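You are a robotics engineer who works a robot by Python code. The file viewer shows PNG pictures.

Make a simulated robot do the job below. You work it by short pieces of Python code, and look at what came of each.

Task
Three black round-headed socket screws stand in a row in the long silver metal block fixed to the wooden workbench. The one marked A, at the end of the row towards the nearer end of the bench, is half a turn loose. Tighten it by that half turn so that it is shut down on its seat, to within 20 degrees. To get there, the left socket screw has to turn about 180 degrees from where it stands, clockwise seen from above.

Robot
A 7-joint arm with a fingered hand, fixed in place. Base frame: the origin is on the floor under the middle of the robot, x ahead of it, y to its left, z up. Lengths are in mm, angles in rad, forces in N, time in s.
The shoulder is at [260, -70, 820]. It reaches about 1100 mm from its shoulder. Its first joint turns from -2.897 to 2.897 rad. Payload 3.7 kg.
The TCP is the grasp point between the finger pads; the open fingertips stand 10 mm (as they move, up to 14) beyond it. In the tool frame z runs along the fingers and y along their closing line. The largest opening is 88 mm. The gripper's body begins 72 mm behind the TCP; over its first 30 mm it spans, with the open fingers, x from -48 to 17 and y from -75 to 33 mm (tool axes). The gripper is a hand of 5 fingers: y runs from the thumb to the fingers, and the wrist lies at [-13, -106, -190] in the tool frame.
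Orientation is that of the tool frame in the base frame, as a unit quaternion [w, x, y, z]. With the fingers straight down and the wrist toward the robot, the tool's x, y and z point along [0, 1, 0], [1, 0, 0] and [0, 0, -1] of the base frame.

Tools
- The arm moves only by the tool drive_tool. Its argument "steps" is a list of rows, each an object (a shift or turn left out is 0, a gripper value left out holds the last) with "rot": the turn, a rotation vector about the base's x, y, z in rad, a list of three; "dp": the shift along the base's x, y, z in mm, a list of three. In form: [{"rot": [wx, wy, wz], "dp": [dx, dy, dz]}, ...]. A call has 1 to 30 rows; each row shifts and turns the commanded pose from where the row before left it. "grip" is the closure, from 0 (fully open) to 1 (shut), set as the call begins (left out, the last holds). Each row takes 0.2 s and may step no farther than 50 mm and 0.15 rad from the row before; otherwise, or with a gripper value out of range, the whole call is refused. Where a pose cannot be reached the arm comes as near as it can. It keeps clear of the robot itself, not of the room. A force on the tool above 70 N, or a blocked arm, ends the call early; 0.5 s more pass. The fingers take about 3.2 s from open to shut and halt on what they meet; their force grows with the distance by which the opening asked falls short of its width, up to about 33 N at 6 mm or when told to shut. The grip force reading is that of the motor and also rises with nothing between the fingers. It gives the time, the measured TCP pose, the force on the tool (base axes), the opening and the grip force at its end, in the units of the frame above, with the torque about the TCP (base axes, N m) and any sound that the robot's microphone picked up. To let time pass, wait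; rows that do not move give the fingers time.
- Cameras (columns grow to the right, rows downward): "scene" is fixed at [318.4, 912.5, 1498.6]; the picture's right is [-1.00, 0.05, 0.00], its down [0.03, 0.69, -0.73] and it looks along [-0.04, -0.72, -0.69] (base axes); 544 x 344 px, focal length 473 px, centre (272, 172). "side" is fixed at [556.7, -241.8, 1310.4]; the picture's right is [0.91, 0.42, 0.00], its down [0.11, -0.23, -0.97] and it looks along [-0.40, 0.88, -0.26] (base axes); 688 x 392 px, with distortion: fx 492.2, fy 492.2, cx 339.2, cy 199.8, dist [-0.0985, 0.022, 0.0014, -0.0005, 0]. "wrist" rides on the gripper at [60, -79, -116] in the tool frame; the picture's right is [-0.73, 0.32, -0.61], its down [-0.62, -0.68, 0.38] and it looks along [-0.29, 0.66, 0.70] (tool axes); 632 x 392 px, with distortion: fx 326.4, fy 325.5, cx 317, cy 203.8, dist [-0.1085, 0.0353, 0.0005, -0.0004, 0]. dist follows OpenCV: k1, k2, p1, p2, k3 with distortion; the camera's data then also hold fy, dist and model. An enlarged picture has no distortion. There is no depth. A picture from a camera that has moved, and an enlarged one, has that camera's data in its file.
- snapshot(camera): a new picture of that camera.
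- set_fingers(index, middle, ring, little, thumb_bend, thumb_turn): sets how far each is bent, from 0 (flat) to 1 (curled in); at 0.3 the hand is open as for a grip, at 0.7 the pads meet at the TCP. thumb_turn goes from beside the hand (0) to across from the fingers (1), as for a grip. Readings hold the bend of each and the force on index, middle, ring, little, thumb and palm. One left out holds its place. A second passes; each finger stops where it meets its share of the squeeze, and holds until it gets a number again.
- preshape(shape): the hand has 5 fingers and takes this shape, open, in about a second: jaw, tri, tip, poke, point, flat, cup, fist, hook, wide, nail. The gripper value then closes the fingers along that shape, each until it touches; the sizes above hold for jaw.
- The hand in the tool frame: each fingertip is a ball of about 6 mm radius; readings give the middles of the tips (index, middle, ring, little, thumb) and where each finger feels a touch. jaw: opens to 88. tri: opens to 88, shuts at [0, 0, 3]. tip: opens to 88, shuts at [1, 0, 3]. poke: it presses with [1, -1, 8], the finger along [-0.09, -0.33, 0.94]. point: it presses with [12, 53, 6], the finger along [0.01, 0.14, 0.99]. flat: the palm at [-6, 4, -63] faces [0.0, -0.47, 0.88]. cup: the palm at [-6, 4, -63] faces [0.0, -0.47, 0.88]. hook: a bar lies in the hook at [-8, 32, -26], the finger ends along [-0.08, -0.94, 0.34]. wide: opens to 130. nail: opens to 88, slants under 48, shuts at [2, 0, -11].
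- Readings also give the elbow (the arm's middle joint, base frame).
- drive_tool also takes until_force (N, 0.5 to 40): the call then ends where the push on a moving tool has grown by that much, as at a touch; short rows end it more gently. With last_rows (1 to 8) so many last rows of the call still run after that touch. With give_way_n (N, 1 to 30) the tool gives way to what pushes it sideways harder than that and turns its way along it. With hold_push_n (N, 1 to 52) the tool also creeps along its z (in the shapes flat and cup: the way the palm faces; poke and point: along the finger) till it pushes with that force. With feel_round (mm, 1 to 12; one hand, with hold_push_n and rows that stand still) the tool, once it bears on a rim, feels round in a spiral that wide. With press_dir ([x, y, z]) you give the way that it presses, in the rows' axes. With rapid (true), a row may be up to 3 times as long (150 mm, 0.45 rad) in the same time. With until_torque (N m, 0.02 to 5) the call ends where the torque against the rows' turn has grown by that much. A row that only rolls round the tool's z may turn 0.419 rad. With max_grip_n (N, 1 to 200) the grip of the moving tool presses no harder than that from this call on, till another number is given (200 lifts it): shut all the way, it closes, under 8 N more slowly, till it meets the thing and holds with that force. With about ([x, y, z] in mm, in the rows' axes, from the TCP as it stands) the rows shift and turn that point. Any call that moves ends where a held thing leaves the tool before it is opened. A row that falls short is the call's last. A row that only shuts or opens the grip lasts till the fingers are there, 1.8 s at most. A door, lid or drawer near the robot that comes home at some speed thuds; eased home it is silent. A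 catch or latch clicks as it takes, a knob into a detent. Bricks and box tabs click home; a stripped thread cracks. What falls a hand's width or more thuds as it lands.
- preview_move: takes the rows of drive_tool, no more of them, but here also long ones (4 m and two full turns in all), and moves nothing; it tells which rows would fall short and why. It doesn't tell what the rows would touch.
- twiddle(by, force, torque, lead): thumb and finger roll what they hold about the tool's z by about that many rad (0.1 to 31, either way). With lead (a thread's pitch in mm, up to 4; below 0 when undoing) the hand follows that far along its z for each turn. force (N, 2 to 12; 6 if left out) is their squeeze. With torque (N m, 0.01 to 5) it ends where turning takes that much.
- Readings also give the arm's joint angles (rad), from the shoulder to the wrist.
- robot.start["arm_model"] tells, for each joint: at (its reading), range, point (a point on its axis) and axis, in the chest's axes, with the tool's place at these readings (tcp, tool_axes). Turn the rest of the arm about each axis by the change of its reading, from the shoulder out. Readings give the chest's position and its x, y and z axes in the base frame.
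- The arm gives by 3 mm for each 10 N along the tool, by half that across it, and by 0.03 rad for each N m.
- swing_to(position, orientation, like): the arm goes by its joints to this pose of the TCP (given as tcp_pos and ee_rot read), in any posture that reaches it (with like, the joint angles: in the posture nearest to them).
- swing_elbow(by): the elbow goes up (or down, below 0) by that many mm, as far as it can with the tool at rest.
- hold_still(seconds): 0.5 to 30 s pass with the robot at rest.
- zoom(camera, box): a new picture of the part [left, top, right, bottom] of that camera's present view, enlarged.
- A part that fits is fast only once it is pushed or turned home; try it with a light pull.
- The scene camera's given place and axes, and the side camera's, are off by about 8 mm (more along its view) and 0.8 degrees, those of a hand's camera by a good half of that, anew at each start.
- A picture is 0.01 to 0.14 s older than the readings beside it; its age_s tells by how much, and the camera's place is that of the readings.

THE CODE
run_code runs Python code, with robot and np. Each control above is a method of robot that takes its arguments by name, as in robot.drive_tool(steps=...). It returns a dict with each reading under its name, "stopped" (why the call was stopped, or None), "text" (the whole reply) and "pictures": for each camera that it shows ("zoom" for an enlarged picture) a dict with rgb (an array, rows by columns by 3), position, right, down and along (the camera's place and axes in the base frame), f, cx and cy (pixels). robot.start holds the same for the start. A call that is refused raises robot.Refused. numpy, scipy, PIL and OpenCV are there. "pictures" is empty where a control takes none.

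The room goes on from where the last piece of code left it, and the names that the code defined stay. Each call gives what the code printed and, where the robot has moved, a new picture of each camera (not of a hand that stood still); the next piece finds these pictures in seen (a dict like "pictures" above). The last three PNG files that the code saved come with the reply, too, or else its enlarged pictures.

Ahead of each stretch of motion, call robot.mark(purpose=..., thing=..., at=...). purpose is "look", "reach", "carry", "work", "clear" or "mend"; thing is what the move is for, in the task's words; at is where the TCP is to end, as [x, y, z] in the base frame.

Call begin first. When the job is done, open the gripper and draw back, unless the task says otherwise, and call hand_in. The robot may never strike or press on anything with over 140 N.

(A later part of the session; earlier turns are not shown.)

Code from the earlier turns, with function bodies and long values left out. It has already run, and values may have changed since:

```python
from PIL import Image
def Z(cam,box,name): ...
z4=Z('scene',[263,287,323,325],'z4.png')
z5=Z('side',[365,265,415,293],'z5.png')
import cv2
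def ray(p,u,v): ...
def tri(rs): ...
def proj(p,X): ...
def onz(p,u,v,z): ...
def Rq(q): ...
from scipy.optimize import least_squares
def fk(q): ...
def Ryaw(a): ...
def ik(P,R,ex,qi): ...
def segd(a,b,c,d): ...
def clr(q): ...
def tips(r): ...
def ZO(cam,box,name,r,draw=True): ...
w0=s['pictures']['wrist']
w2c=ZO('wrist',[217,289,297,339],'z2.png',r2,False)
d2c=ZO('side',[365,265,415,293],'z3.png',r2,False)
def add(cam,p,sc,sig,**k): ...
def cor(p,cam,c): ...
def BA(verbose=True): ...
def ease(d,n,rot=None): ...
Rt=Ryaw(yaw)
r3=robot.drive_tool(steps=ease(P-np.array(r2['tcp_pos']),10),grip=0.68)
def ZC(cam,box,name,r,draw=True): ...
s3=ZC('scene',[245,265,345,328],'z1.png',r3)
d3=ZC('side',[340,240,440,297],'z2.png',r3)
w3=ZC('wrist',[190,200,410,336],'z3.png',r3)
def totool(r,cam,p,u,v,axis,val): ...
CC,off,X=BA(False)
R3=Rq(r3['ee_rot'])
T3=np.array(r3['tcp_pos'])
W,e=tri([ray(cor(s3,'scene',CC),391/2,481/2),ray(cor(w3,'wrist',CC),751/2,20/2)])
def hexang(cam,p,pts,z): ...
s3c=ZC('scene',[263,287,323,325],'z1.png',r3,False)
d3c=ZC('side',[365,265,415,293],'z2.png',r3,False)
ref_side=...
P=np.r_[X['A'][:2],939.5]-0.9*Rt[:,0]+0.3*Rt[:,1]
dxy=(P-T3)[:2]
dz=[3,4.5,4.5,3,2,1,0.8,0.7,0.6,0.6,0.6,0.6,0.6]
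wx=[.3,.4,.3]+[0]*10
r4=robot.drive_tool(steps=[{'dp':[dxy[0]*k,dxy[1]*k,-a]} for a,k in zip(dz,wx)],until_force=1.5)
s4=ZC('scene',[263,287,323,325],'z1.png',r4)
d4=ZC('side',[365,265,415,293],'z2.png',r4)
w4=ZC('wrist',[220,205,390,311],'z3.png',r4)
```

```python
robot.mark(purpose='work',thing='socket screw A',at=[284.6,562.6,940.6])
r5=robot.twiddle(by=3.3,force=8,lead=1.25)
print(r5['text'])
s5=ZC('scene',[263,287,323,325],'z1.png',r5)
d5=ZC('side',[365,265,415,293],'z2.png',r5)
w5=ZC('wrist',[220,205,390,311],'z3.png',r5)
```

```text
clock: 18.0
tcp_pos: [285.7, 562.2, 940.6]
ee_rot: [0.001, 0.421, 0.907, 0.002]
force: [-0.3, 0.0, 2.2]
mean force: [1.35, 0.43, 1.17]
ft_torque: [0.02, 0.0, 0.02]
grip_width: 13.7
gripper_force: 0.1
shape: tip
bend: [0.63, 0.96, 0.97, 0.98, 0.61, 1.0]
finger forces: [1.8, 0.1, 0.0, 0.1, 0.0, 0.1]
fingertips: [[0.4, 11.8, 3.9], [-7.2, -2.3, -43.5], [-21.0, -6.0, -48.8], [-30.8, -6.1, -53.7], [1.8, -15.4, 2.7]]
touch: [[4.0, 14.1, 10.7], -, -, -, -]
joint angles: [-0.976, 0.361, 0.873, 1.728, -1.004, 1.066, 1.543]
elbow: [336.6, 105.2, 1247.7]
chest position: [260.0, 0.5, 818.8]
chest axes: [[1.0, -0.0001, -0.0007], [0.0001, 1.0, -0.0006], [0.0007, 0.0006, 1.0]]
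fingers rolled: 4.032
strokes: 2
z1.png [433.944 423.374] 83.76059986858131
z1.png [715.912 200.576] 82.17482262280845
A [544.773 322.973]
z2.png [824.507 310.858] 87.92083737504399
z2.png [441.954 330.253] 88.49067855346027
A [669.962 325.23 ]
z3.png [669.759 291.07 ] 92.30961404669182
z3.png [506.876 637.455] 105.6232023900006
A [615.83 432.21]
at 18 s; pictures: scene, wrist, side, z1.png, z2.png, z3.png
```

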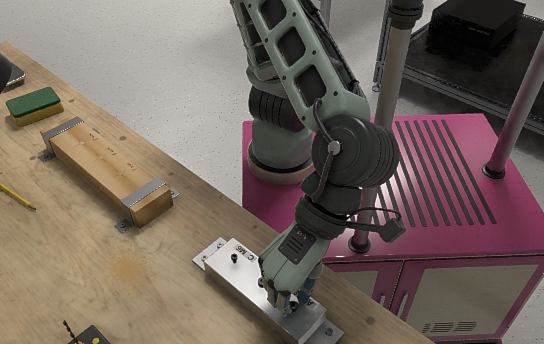

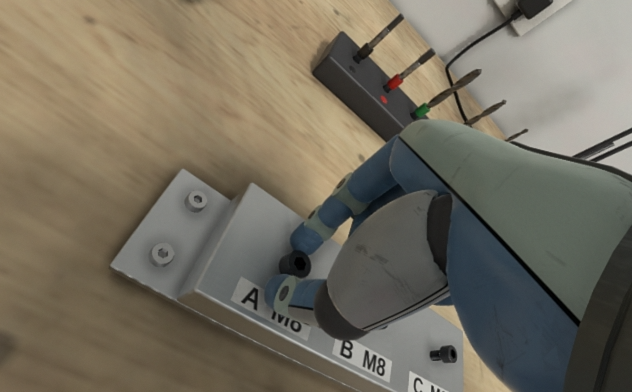

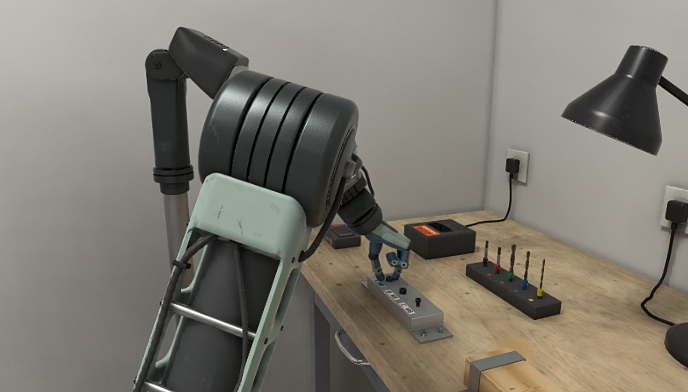

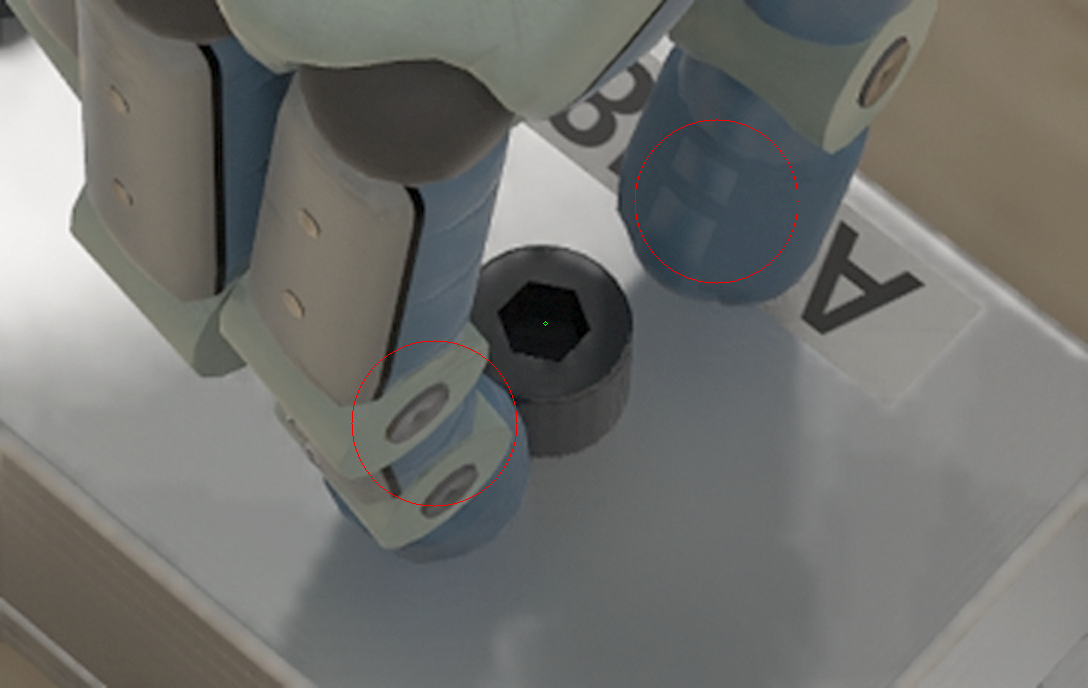

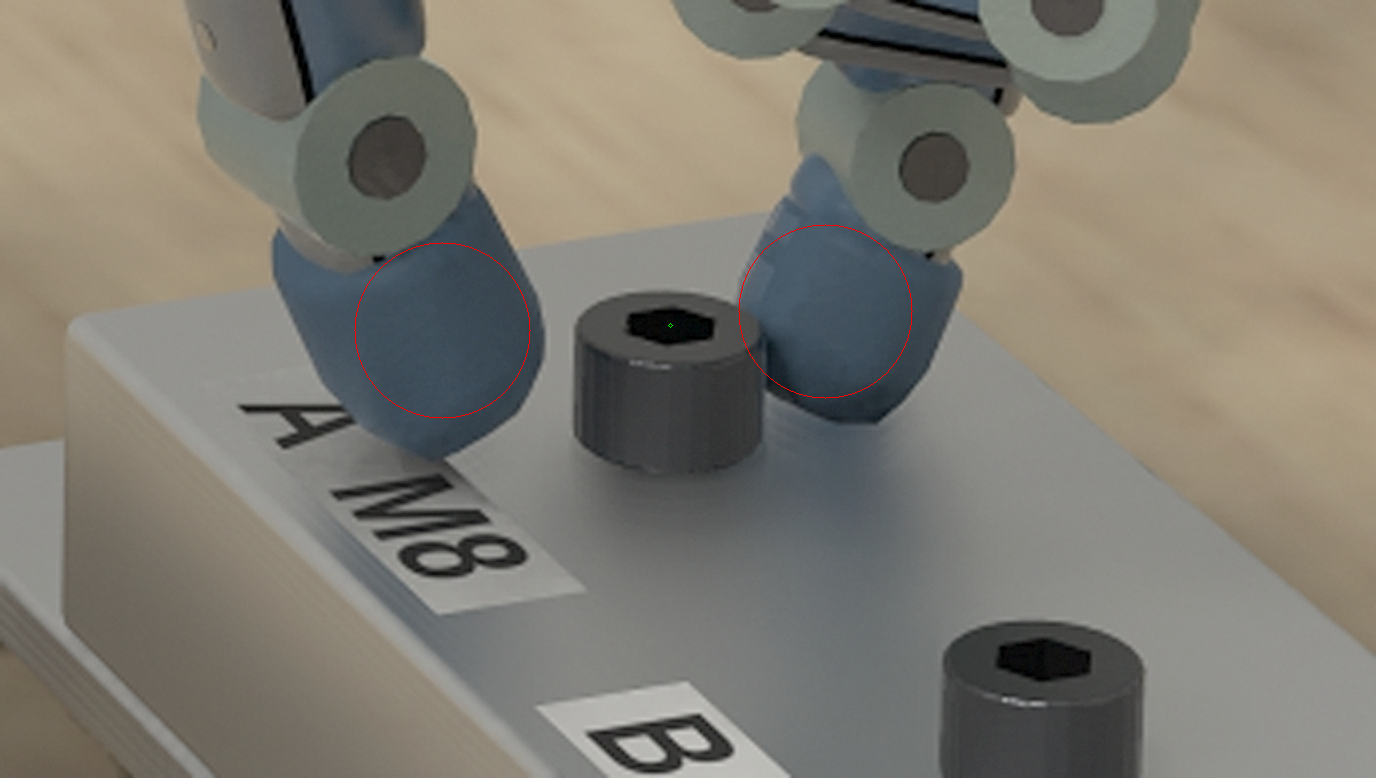

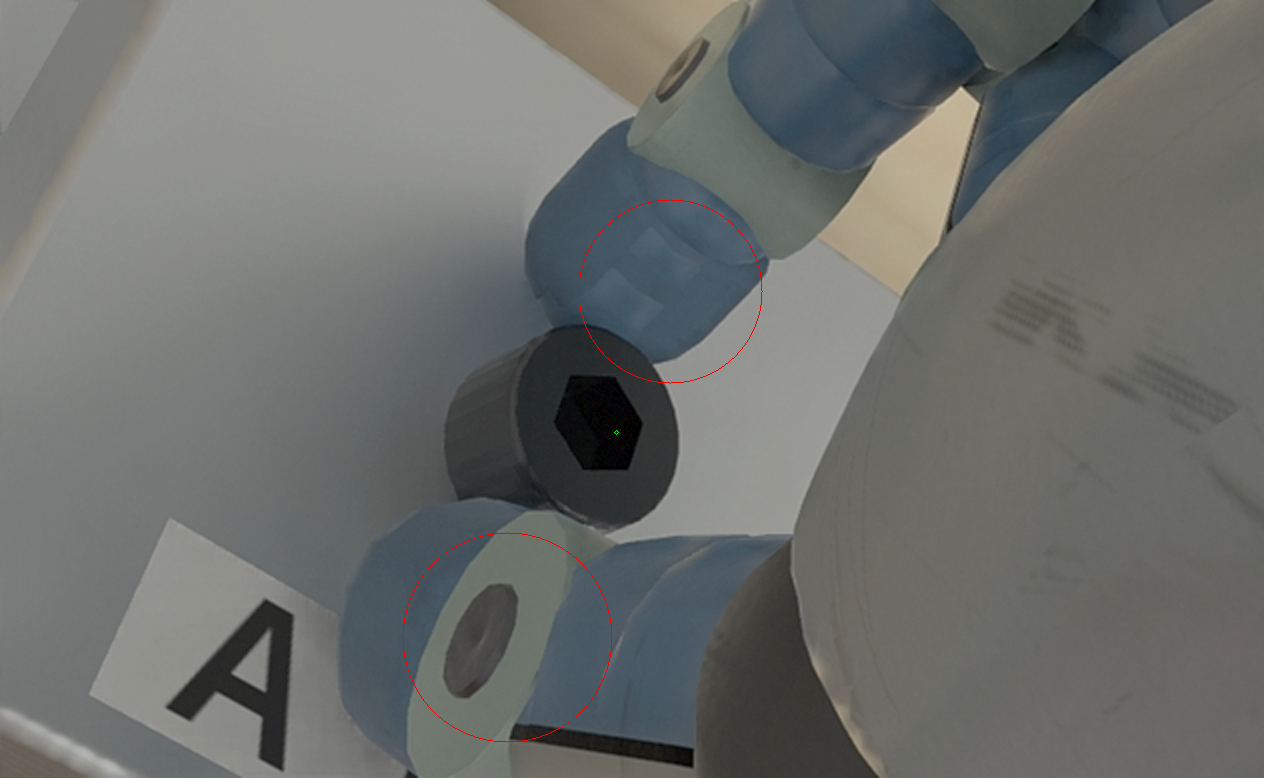

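```python
def headshift(p):
    a=ref_side.mean(2).astype(np.float32);b=p['rgb'].mean(2).astype(np.float32)
    out=[]
    for (x0,y0,x1,y1) in ((305,150,365,177),(490,314,552,345)):
        c=[]
        for im in (a,b):
            sub=im[y0:y1,x0:x1];lo=np.percentile(sub,10);hi=np.percentile(sub,70)
            w=np.clip((0.85*hi+0.15*lo-sub)/(0.7*(hi-lo)),0,1);yy,xx=np.mgrid[y0:y1,x0:x1]
            c.append(np.array([(w*xx).sum(),(w*yy).sum()])/w.sum())
        out.append(c[1]-c[0])
    pc=cor(p,'side',CC);k=proj(pc,X['A']-[0,0,1])[1]-proj(pc,X['A'])[1]
    print('shift px A,B',out,'px/mm',k,'A sank mm',out[0][1]/k,'deg',out[0][1]/k/1.25*360)
headshift(d4);headshift(d5)
print(hexang('wrist',w5,[(570,376),(615,376),(643,423),(628,470),(583,470),(554,423)],X['A'][2]))
a=Z('side',[440,60,688,392],'z1.png')
b=Z('scene',[0,30,250,344],'z2.png')
c=Z('side',[460,235,570,320],'z3.png')
```

```text
shift px A,B [array([ 0.005, -0.004]), array([-0.109, -0.012])] px/mm 6.817824770852667 A sank mm -0.0006384723247138875 deg -0.1838800295175996
shift px A,B [array([-0.009, -0.003]), array([-0.172,  0.03 ])] px/mm 6.817824770852667 A sank mm -0.0004104305494629893 deg -0.11820399824534092
(np.float64(-14.88065659073212), array([284.98 , 563.497, 937.083]), array([3.386, 3.457, 3.399, 3.398, 3.392, 3.4  ]))
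z1.png (389, 688, 3) {'position': array([ 556.7, -241.8, 1310.4]), 'right': array([0.908, 0.418, 0.   ]), 'down': array([ 0.107, -0.232, -0.967]), 'along': array([-0.404,  0.878, -0.255]), 'f': 542.2, 'cx': 268.6, 'cy': 163.7, 'age_s': 0.045}
z2.png (344, 544, 3) {'position': array([ 318.4,  912.5, 1498.6]), 'right': array([-0.999,  0.049,  0.   ]), 'down': array([ 0.033,  0.687, -0.726]), 'along': array([-0.035, -0.725, -0.688]), 'f': 517.7, 'cx': 298.0, 'cy': 155.6, 'age_s': 0.03}
z3.png (389, 688, 3) {'position': array([ 556.7, -241.8, 1310.4]), 'right': array([0.908, 0.418, 0.   ]), 'down': array([ 0.107, -0.232, -0.967]), 'along': array([-0.404,  0.878, -0.255]), 'f': 2175.2, 'cx': -449.1, 'cy': -156.7, 'age_s': 0.045}
at 18 s; pictures: z1.png, z2.png, z3.png
```

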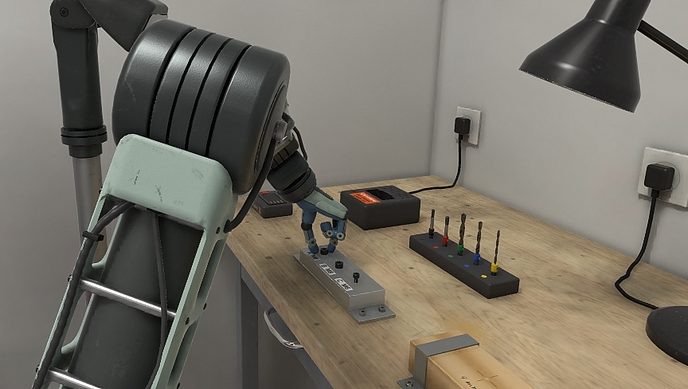

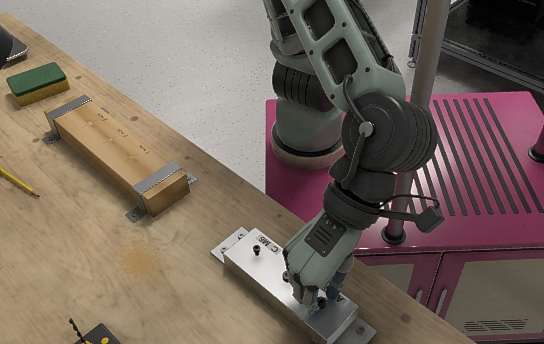

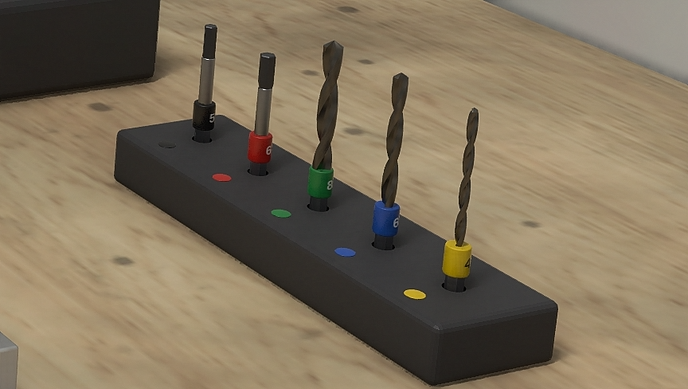

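```python
for zz in (2,3,4): print(totool(r5,'wrist',w5,599,423,2,zz))
robot.mark(purpose='work',thing='socket screw A',at=[285.7,562.2,940.6])
r6=robot.drive_tool(steps=[{'dp':[0,0,0]}]*4,grip=1.0,max_grip_n=25)
print(r6['text'])
s6=ZC('scene',[263,287,323,325],'z1.png',r6)
d6=ZC('side',[365,265,415,293],'z2.png',r6)
w6=ZC('wrist',[220,205,390,311],'z3.png',r6)
```

```text
[ 2.171 -0.739  2.   ]
[ 1.701 -0.086  3.   ]
[1.231 0.567 4.   ]
clock: 19.8
tcp_pos: [286.9, 562.9, 941.2]
ee_rot: [0.001, 0.422, 0.907, 0.002]
force: [2.1, 2.6, 1.9]
mean force: [1.4, 2.06, 2.14]
ft_torque: [0.07, -0.05, -0.02]
grip_width: 0.0
gripper_force: 25.2
shape: tip
bend: [0.65, 1.0, 1.0, 1.0, 0.67, 1.0]
finger forces: [28.5, 0.1, 0.1, 0.0, 24.8, 0.0]
fingertips: [[1.2, 6.9, 3.8], [-7.3, -2.4, -49.4], [-20.3, -6.8, -52.8], [-30.2, -5.7, -58.0], [-0.9, -8.7, 1.8]]
touch: [[1.2, 4.6, 4.8], -, -, -, [0.8, -5.5, 2.1]]
joint angles: [-0.976, 0.361, 0.873, 1.728, -1.007, 1.066, 1.545]
elbow: [336.6, 105.2, 1247.7]
joints allow a turn about the tool's z of: [1.92, -3.491]
chest position: [259.9, 0.7, 818.8]
chest axes: [[1.0, 0.0, -0.0008], [0.0, 1.0, -0.0007], [0.0008, 0.0007, 1.0]]
z1.png [474.845 393.385] 83.62845202600634
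z1.png [609.896 229.534] 82.62850667685956
A [544.773 322.973]
z2.png [773.416 303.946] 87.97468991111118
z2.png [569.534 313.639] 88.59374243437054
A [669.962 325.23 ]
z3.png [630.309 328.577] 94.71848635692446
z3.png [586.783 545.826] 102.37615600874169
A [593.843 436.256]
at 20 s; pictures: scene, wrist, side, z1.png, z2.png, z3.png
```

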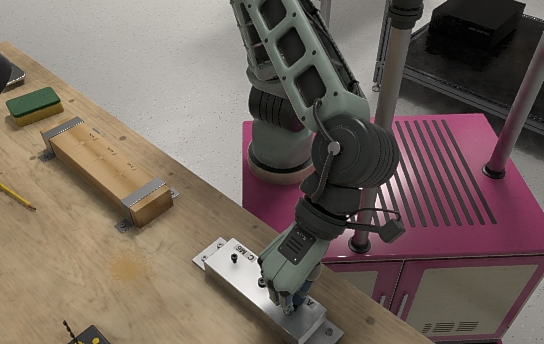

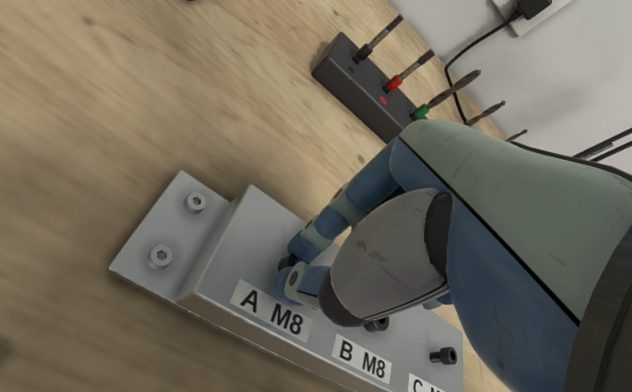

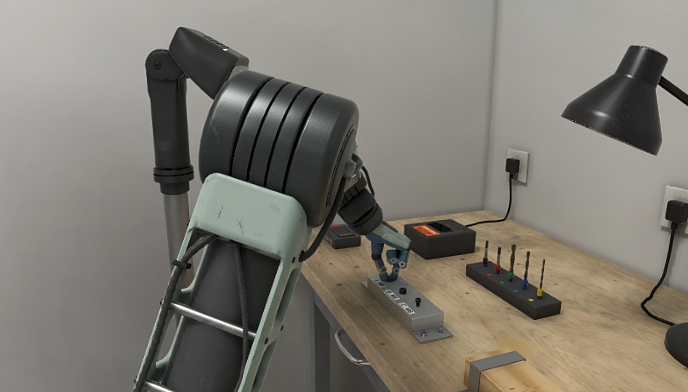

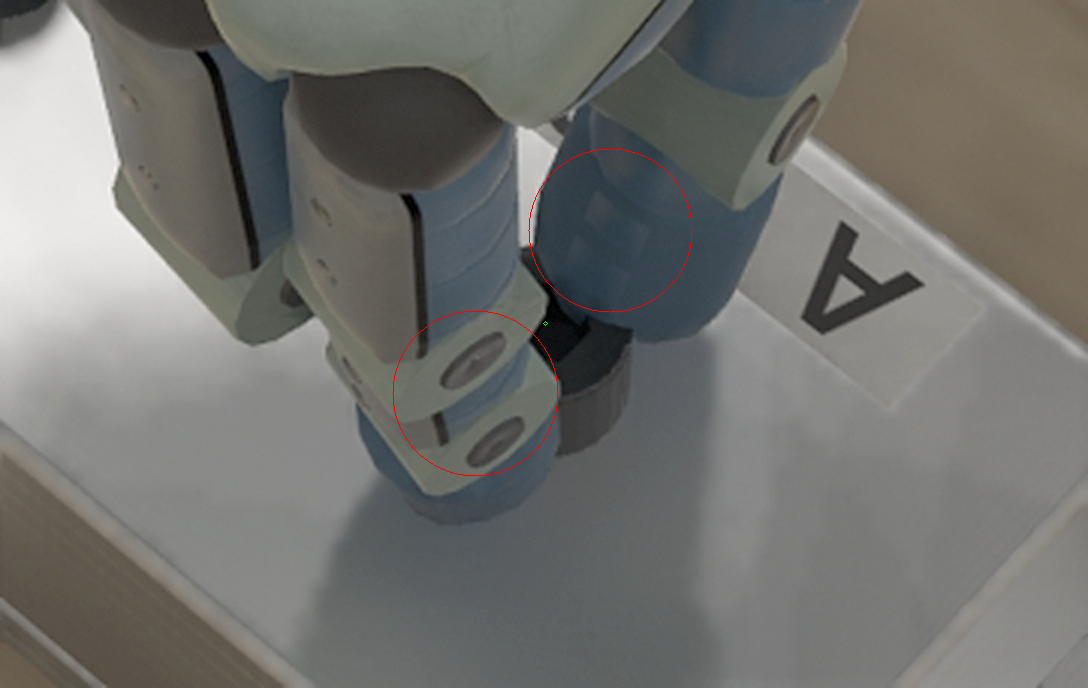

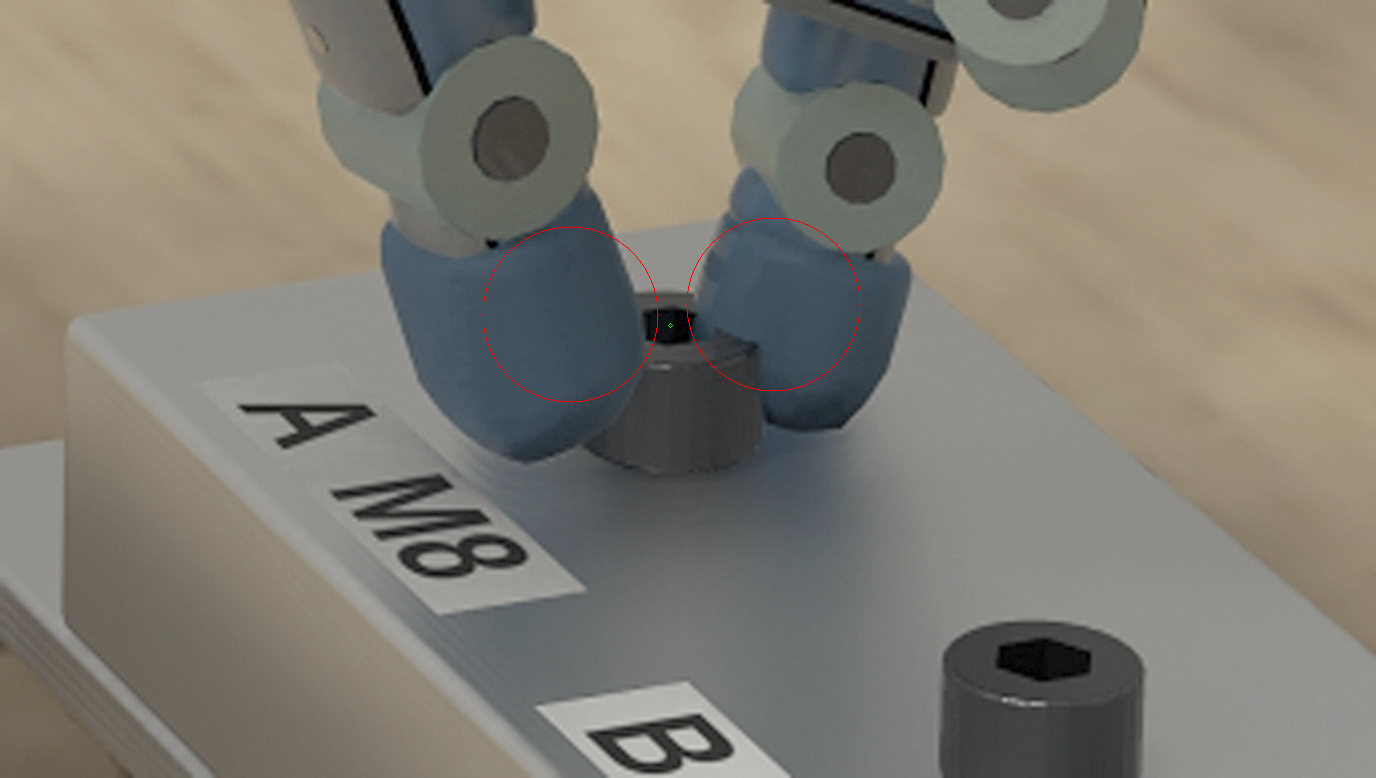

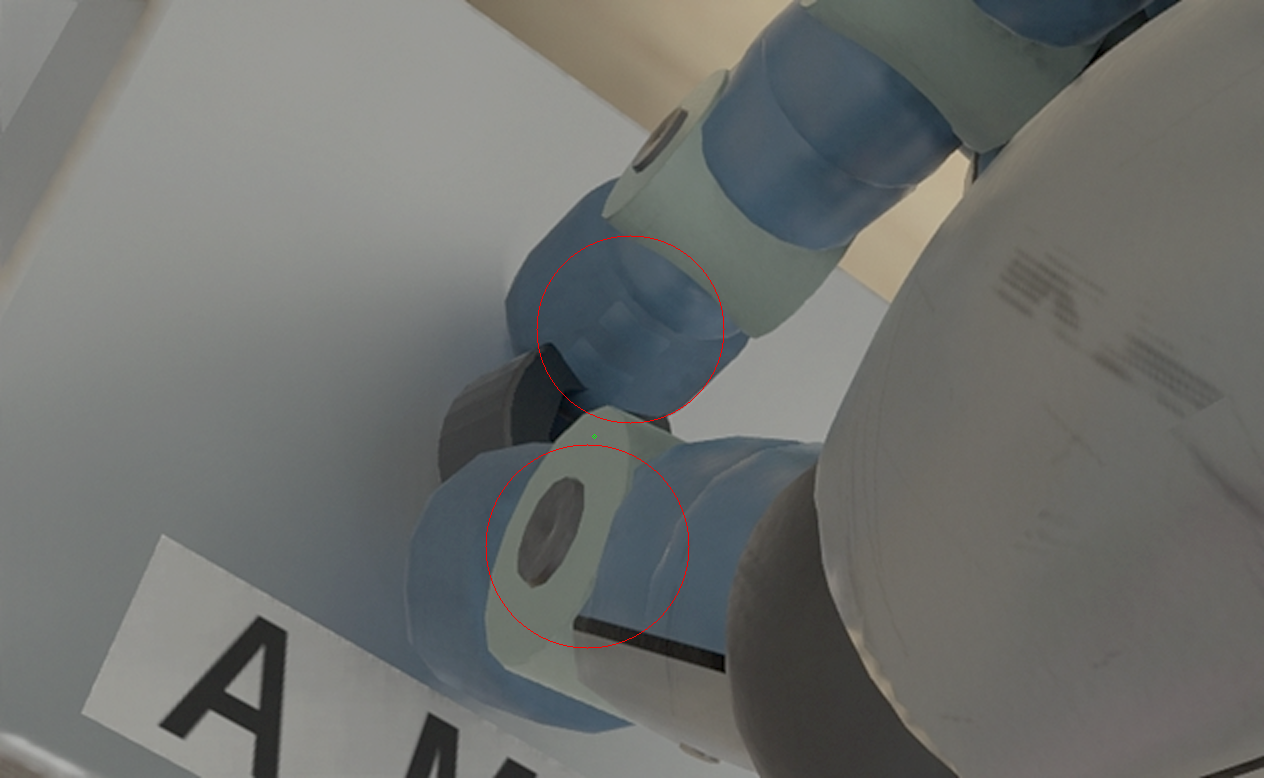

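```python
R6=Rq(r6['ee_rot'])
ab=(R6@np.array([1.2,0.0,3.5])).tolist()
r7=robot.drive_tool(steps=[{'rot':[0,0,-a]} for a in (0.05,0.1,0.12,0.12,0.1,0.05)]+[{'dp':[0,0,0]}]*2,about=ab,until_torque=0.6)
print(r7['text'])
s7=ZC('scene',[263,287,323,325],'z1.png',r7,False)
d7=ZC('side',[365,265,415,293],'z2.png',r7,False)
w7=ZC('wrist',[255,235,345,291],'z3.png',r7,False)
```

```text
clock: 21.7
tcp_pos: [286.3, 564.9, 941.8]
ee_rot: [-0.001, 0.649, 0.761, -0.001]
force: [3.8, 10.0, 5.1]
mean force: [3.43, 10.09, 5.05]
ft_torque: [-0.08, 0.11, -0.03]
grip_width: 0.0
gripper_force: 25.4
shape: tip
bend: [0.68, 1.0, 1.0, 1.0, 0.68, 1.0]
finger forces: [27.3, 0.1, 0.0, 0.1, 29.1, 0.1]
fingertips: [[1.3, 6.1, 3.9], [-7.3, -2.4, -49.4], [-21.1, -4.3, -54.4], [-30.8, -4.2, -59.6], [-6.0, -1.7, -0.9]]
touch: [[0.6, 4.6, 4.2], -, -, -, [-5.7, -4.6, 5.8]]
joint angles: [-1.169, 0.454, 0.74, 1.56, -0.948, 1.449, 1.944]
elbow: [324.8, 151.5, 1224.9]
joints allow a turn about the tool's z of: [1.396, -4.014]
chest position: [261.4, 0.6, 819.4]
chest axes: [[1.0, 0.0, -0.0008], [0.0, 1.0, -0.0011], [0.0008, 0.0011, 1.0]]
at 22 s; pictures: scene, wrist, side, z1.png, z2.png, z3.png
```

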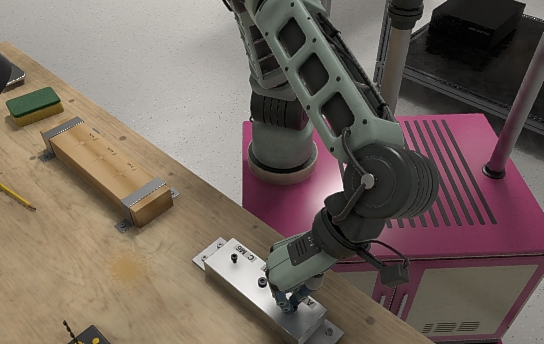

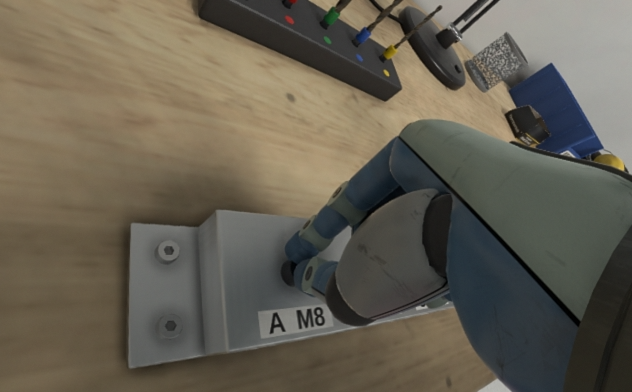

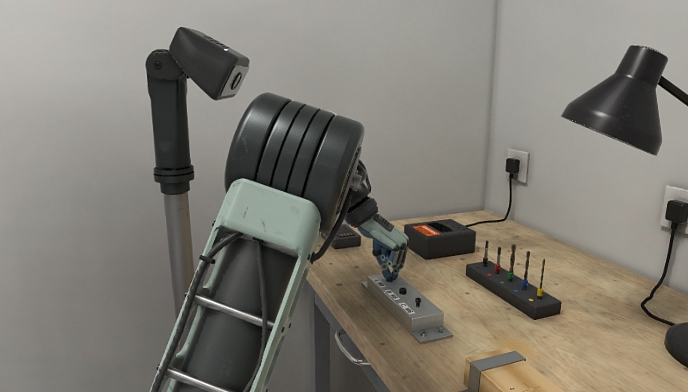

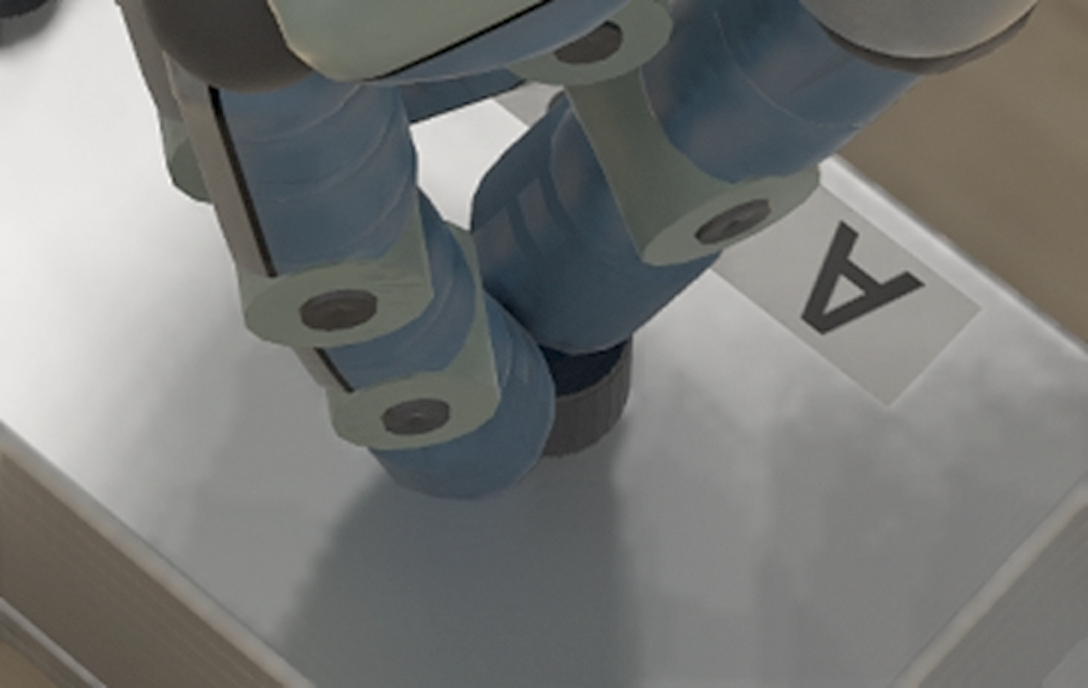

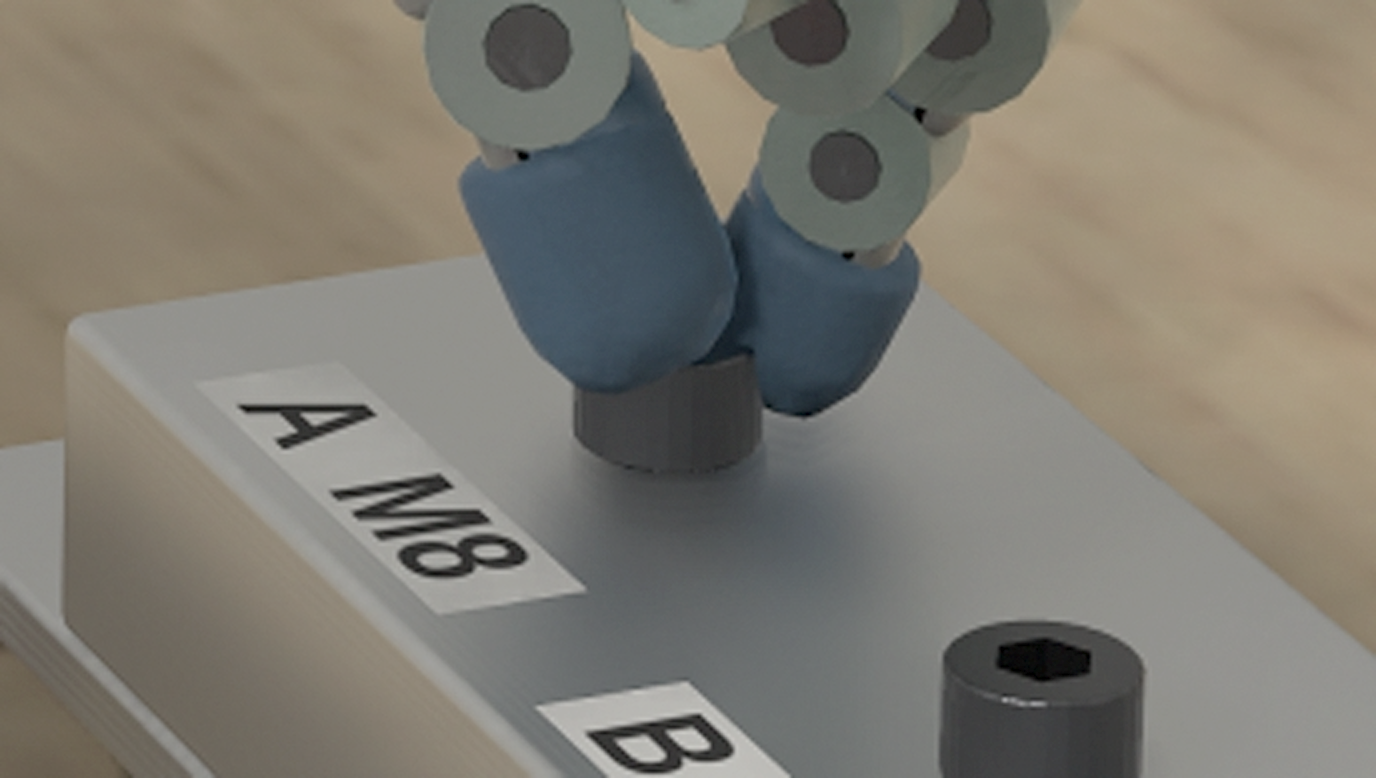

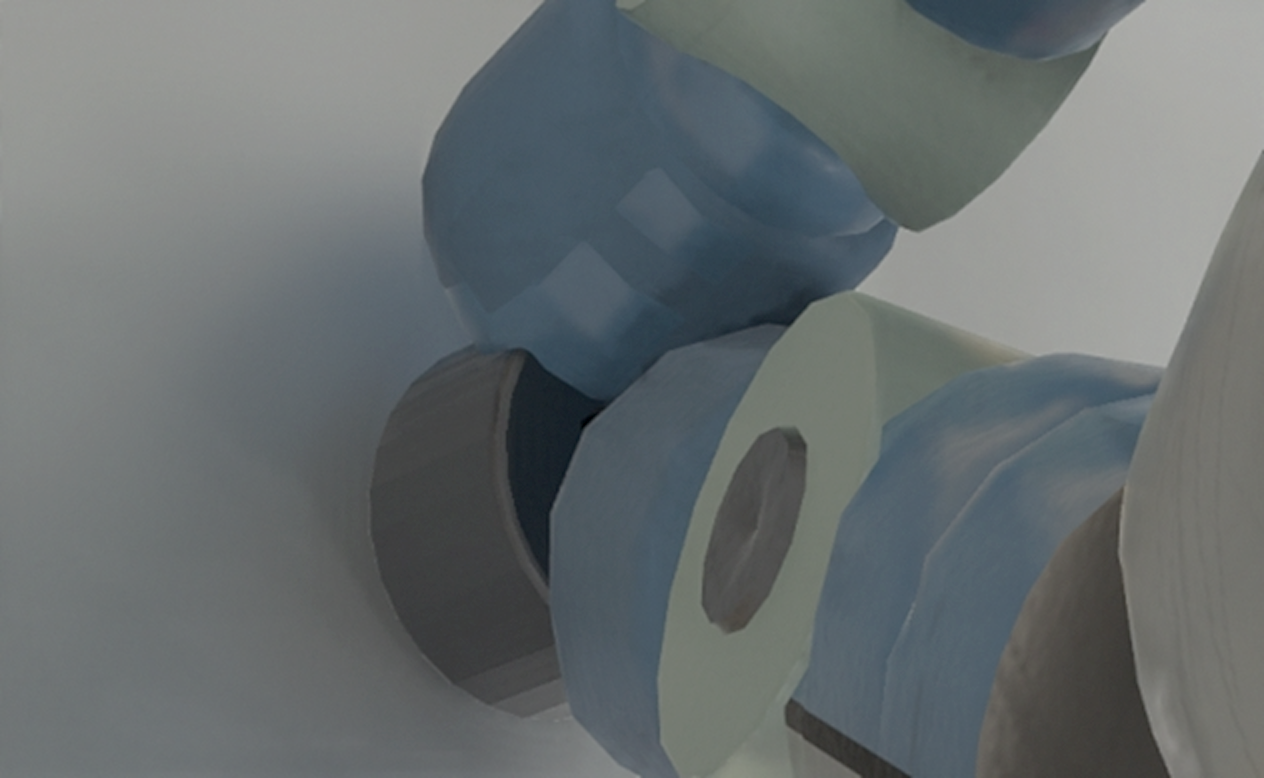

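```python
robot.mark(purpose='mend',thing='socket screw A',at=r7['tcp_pos'])
r8=robot.drive_tool(steps=[{'dp':[0,0,0.5]}]*3+[{'dp':[0,0,0]}]*2,grip=0.73)
print(r8['text'])
s8=ZC('scene',[263,287,323,325],'z1.png',r8,False)
d8=ZC('side',[365,265,415,293],'z2.png',r8,False)
w8=ZC('wrist',[255,235,345,291],'z3.png',r8,False)
headshift(d8)
```

```text
clock: 24.1
tcp_pos: [285.4, 562.3, 940.6]
ee_rot: [-0.001, 0.648, 0.762, -0.001]
force: [-0.2, 0.3, -0.2]
mean force: [-0.07, 0.03, 0.14]
ft_torque: [-0.01, 0.04, 0.0]
grip_width: 24.7
gripper_force: 0.1
shape: tip
bend: [0.58, 0.93, 0.95, 0.97, 0.59, 1.0]
finger forces: [0.1, 0.1, 0.0, 0.1, 0.1, 0.0]
fingertips: [[0.0, 18.0, 2.3], [-6.9, -3.0, -39.9], [-21.2, -6.1, -46.7], [-31.1, -6.4, -53.6], [-0.6, -18.2, 2.0]]
joint angles: [-1.169, 0.449, 0.74, 1.571, -0.946, 1.445, 1.948]
elbow: [323.4, 152.9, 1226.9]
joints allow a turn about the tool's z of: [1.396, -4.014]
chest position: [261.3, 0.3, 819.4]
chest axes: [[1.0, 0.0, -0.0007], [0.0, 1.0, -0.0008], [0.0007, 0.0008, 1.0]]
shift px A,B [array([-0.014,  0.012]), array([-0.105, -0.046])] px/mm 6.817824770852667 A sank mm 0.001796345246418213 deg 0.5173474309684454
at 24 s; pictures: scene, wrist, side, z1.png, z2.png, z3.png
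```

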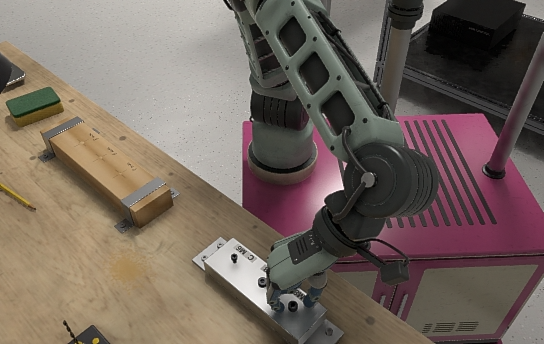

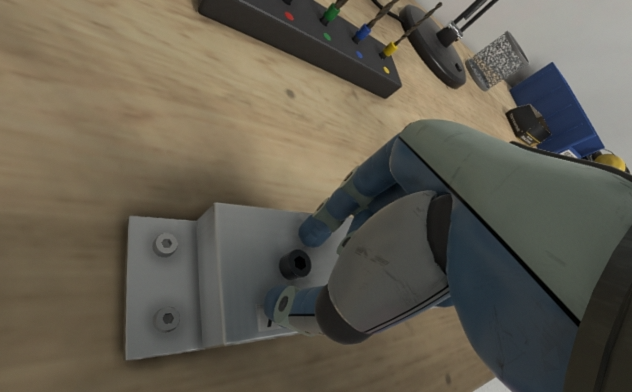

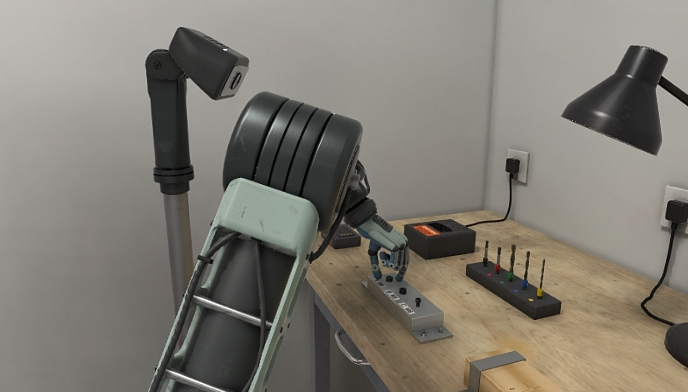

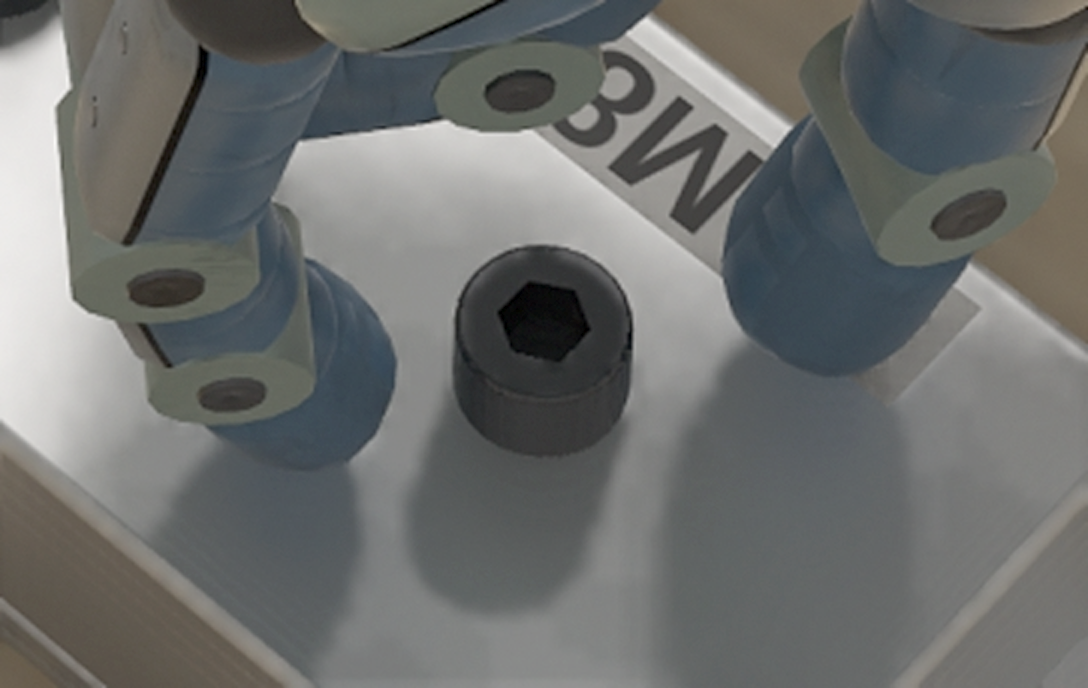

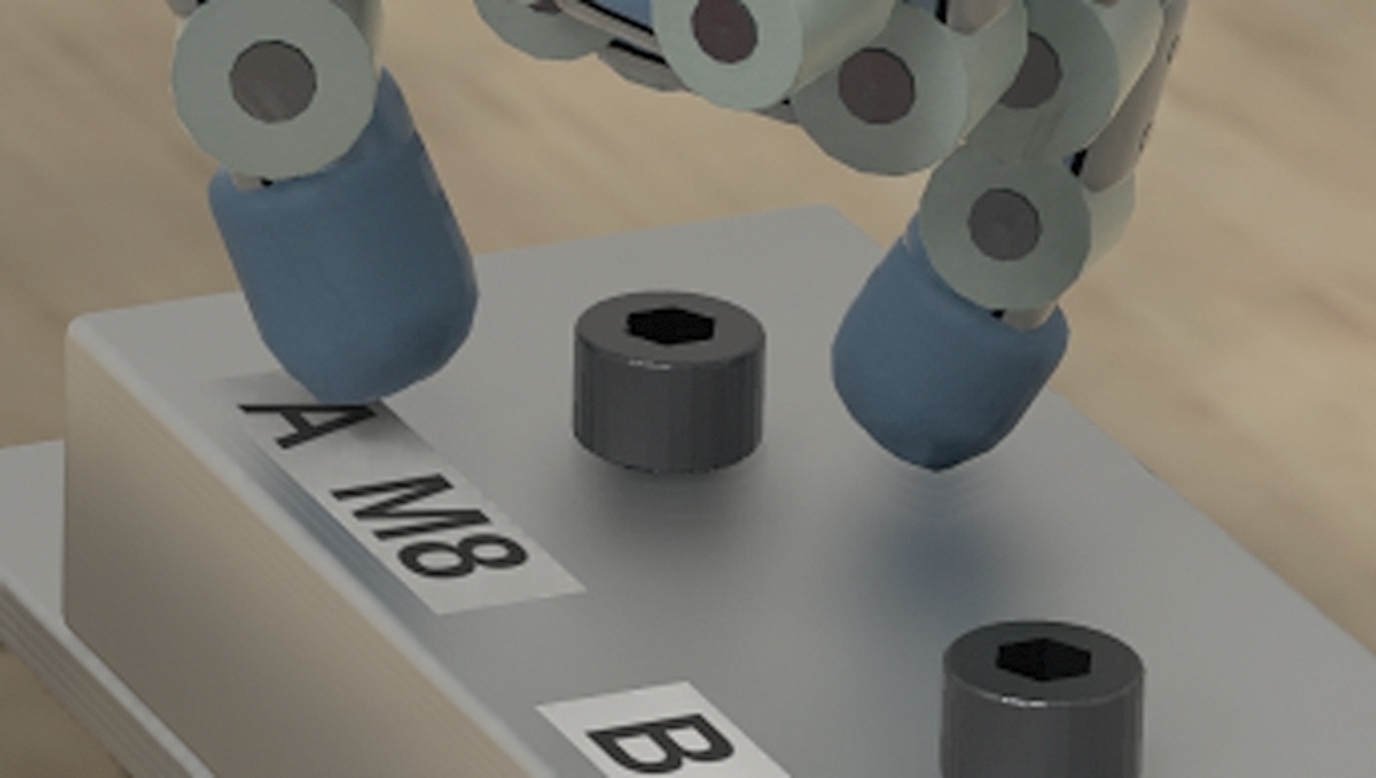

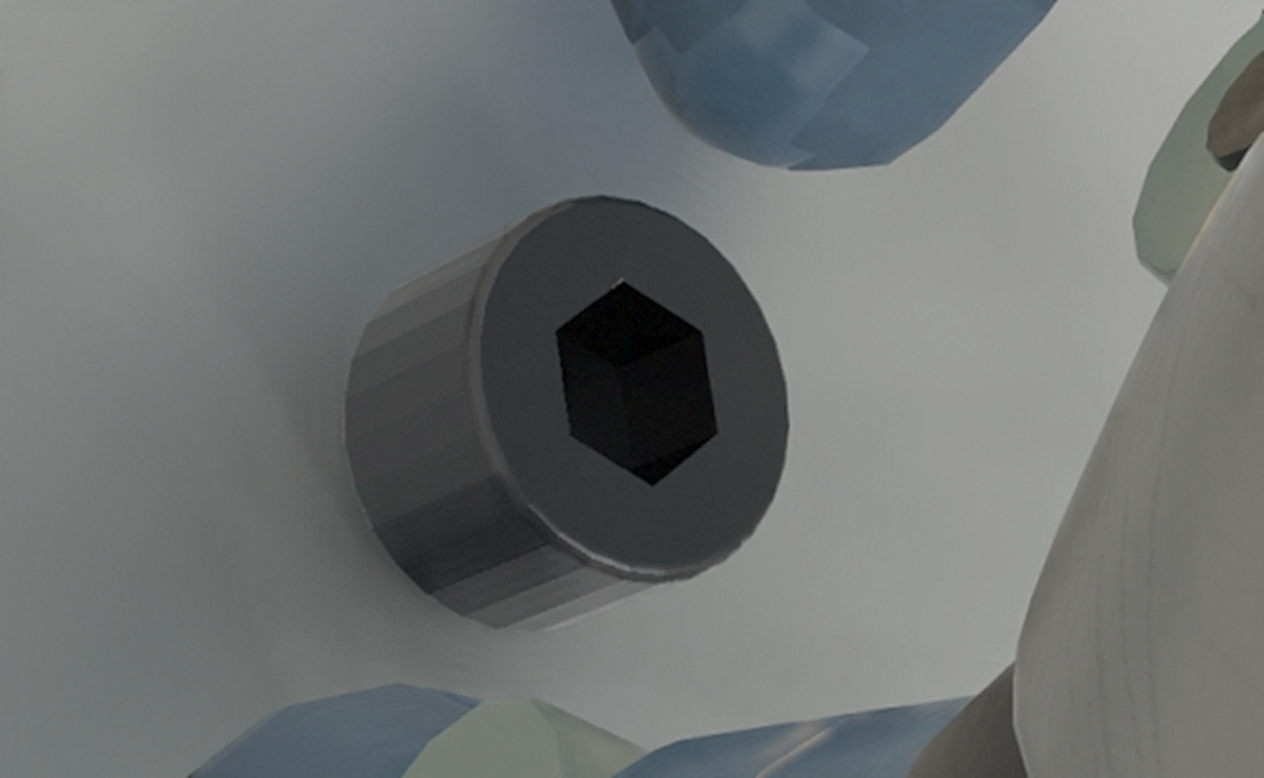

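```python
from scipy.ndimage import map_coordinates
def rect(cam,p,c,half=8,n=400,z=None):
    pc=cor(p,cam,CC);g=np.linspace(-half,half,n);xx,yy=np.meshgrid(g,-g)
    W=np.stack([xx+c[0],yy+c[1],np.full_like(xx,c[2])],-1)-pc['position']
    u=pc['cx']+pc['f']*(W@pc['right'])/(W@pc['along']);v=pc['cy']+pc['f']*(W@pc['down'])/(W@pc['along'])
    return map_coordinates(p['rgb'].mean(2),[v-0.5,u-0.5],order=1),xx,yy
def hexfit(cam,p,c=None,a0=-15):
    c=X['A'] if c is None else c
    im,xx,yy=rect(cam,p,c,4.4,140);m=xx**2+yy**2<4.3**2
    def f(t):
        x=xx-t[0];y=yy-t[1];a=np.radians(t[2]+30)+np.arange(6)*np.pi/3
        dd=np.max([x*np.cos(b)+y*np.sin(b) for b in a],0)-t[3]
        sg=1/(1+np.exp(-dd/abs(t[4])))
        return ((t[5]+t[9]*x+t[10]*y)*(1-sg)+(t[6]+t[7]*x+t[8]*y)*sg-im)[m]
    o=least_squares(f,[0,0,a0,3,0.08,5,40,0,0,0,0]);return o.x[:5]
for n,p in dict(z4=z4,s3c=s3c,s4=s4,s5=s5,s8=s8).items(): print(n,hexfit('scene',p))
for n,p in dict(z5=z5,d2c=d2c,d3c=d3c,d4=d4,d5=d5,d8=d8).items(): print(n,hexfit('side',p))
print(hexang('wrist',w8,[(623,281),(702,329),(717,432),(653,486),(571,434),(556,331)],X['A'][2]))
a=ZC('scene',[0,35,90,110],'z1.png',r8,False)
b=ZC('wrist',[380,0,632,190],'z2.png',r8,False)
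Image.fromarray(cv2.resize(w0['rgb'][0:200,280:600],None,fx=4,fy=4,interpolation=cv2.INTER_CUBIC)).save('z3.png')
```

```text
z4 [  0.047  -0.11  -15.253   2.955   0.079]
s3c [  0.03   -0.136 -15.22    2.974   0.061]
s4 [  0.045  -0.13  -15.222   2.985   0.055]
s5 [  0.051  -0.133 -15.281   2.982   0.053]
s8 [  0.033  -0.139 -15.444   2.987   0.054]
z5 [  0.102  -0.171 -14.043   2.958   0.123]
d2c [  0.103  -0.172 -14.048   2.955   0.125]
d3c [  0.102  -0.173 -14.054   2.953   0.125]
d4 [  0.101  -0.174 -13.912   2.953   0.126]
d5 [  0.097  -0.173 -14.175   2.953   0.125]
d8 [  0.101  -0.173 -14.152   2.956   0.125]
(np.float64(-15.1725149699746), array([286.757, 562.827, 937.083]), array([3.396, 3.489, 3.414, 3.456, 3.436, 3.436]))
at 24 s; pictures: z1.png, z2.png, z3.png
```

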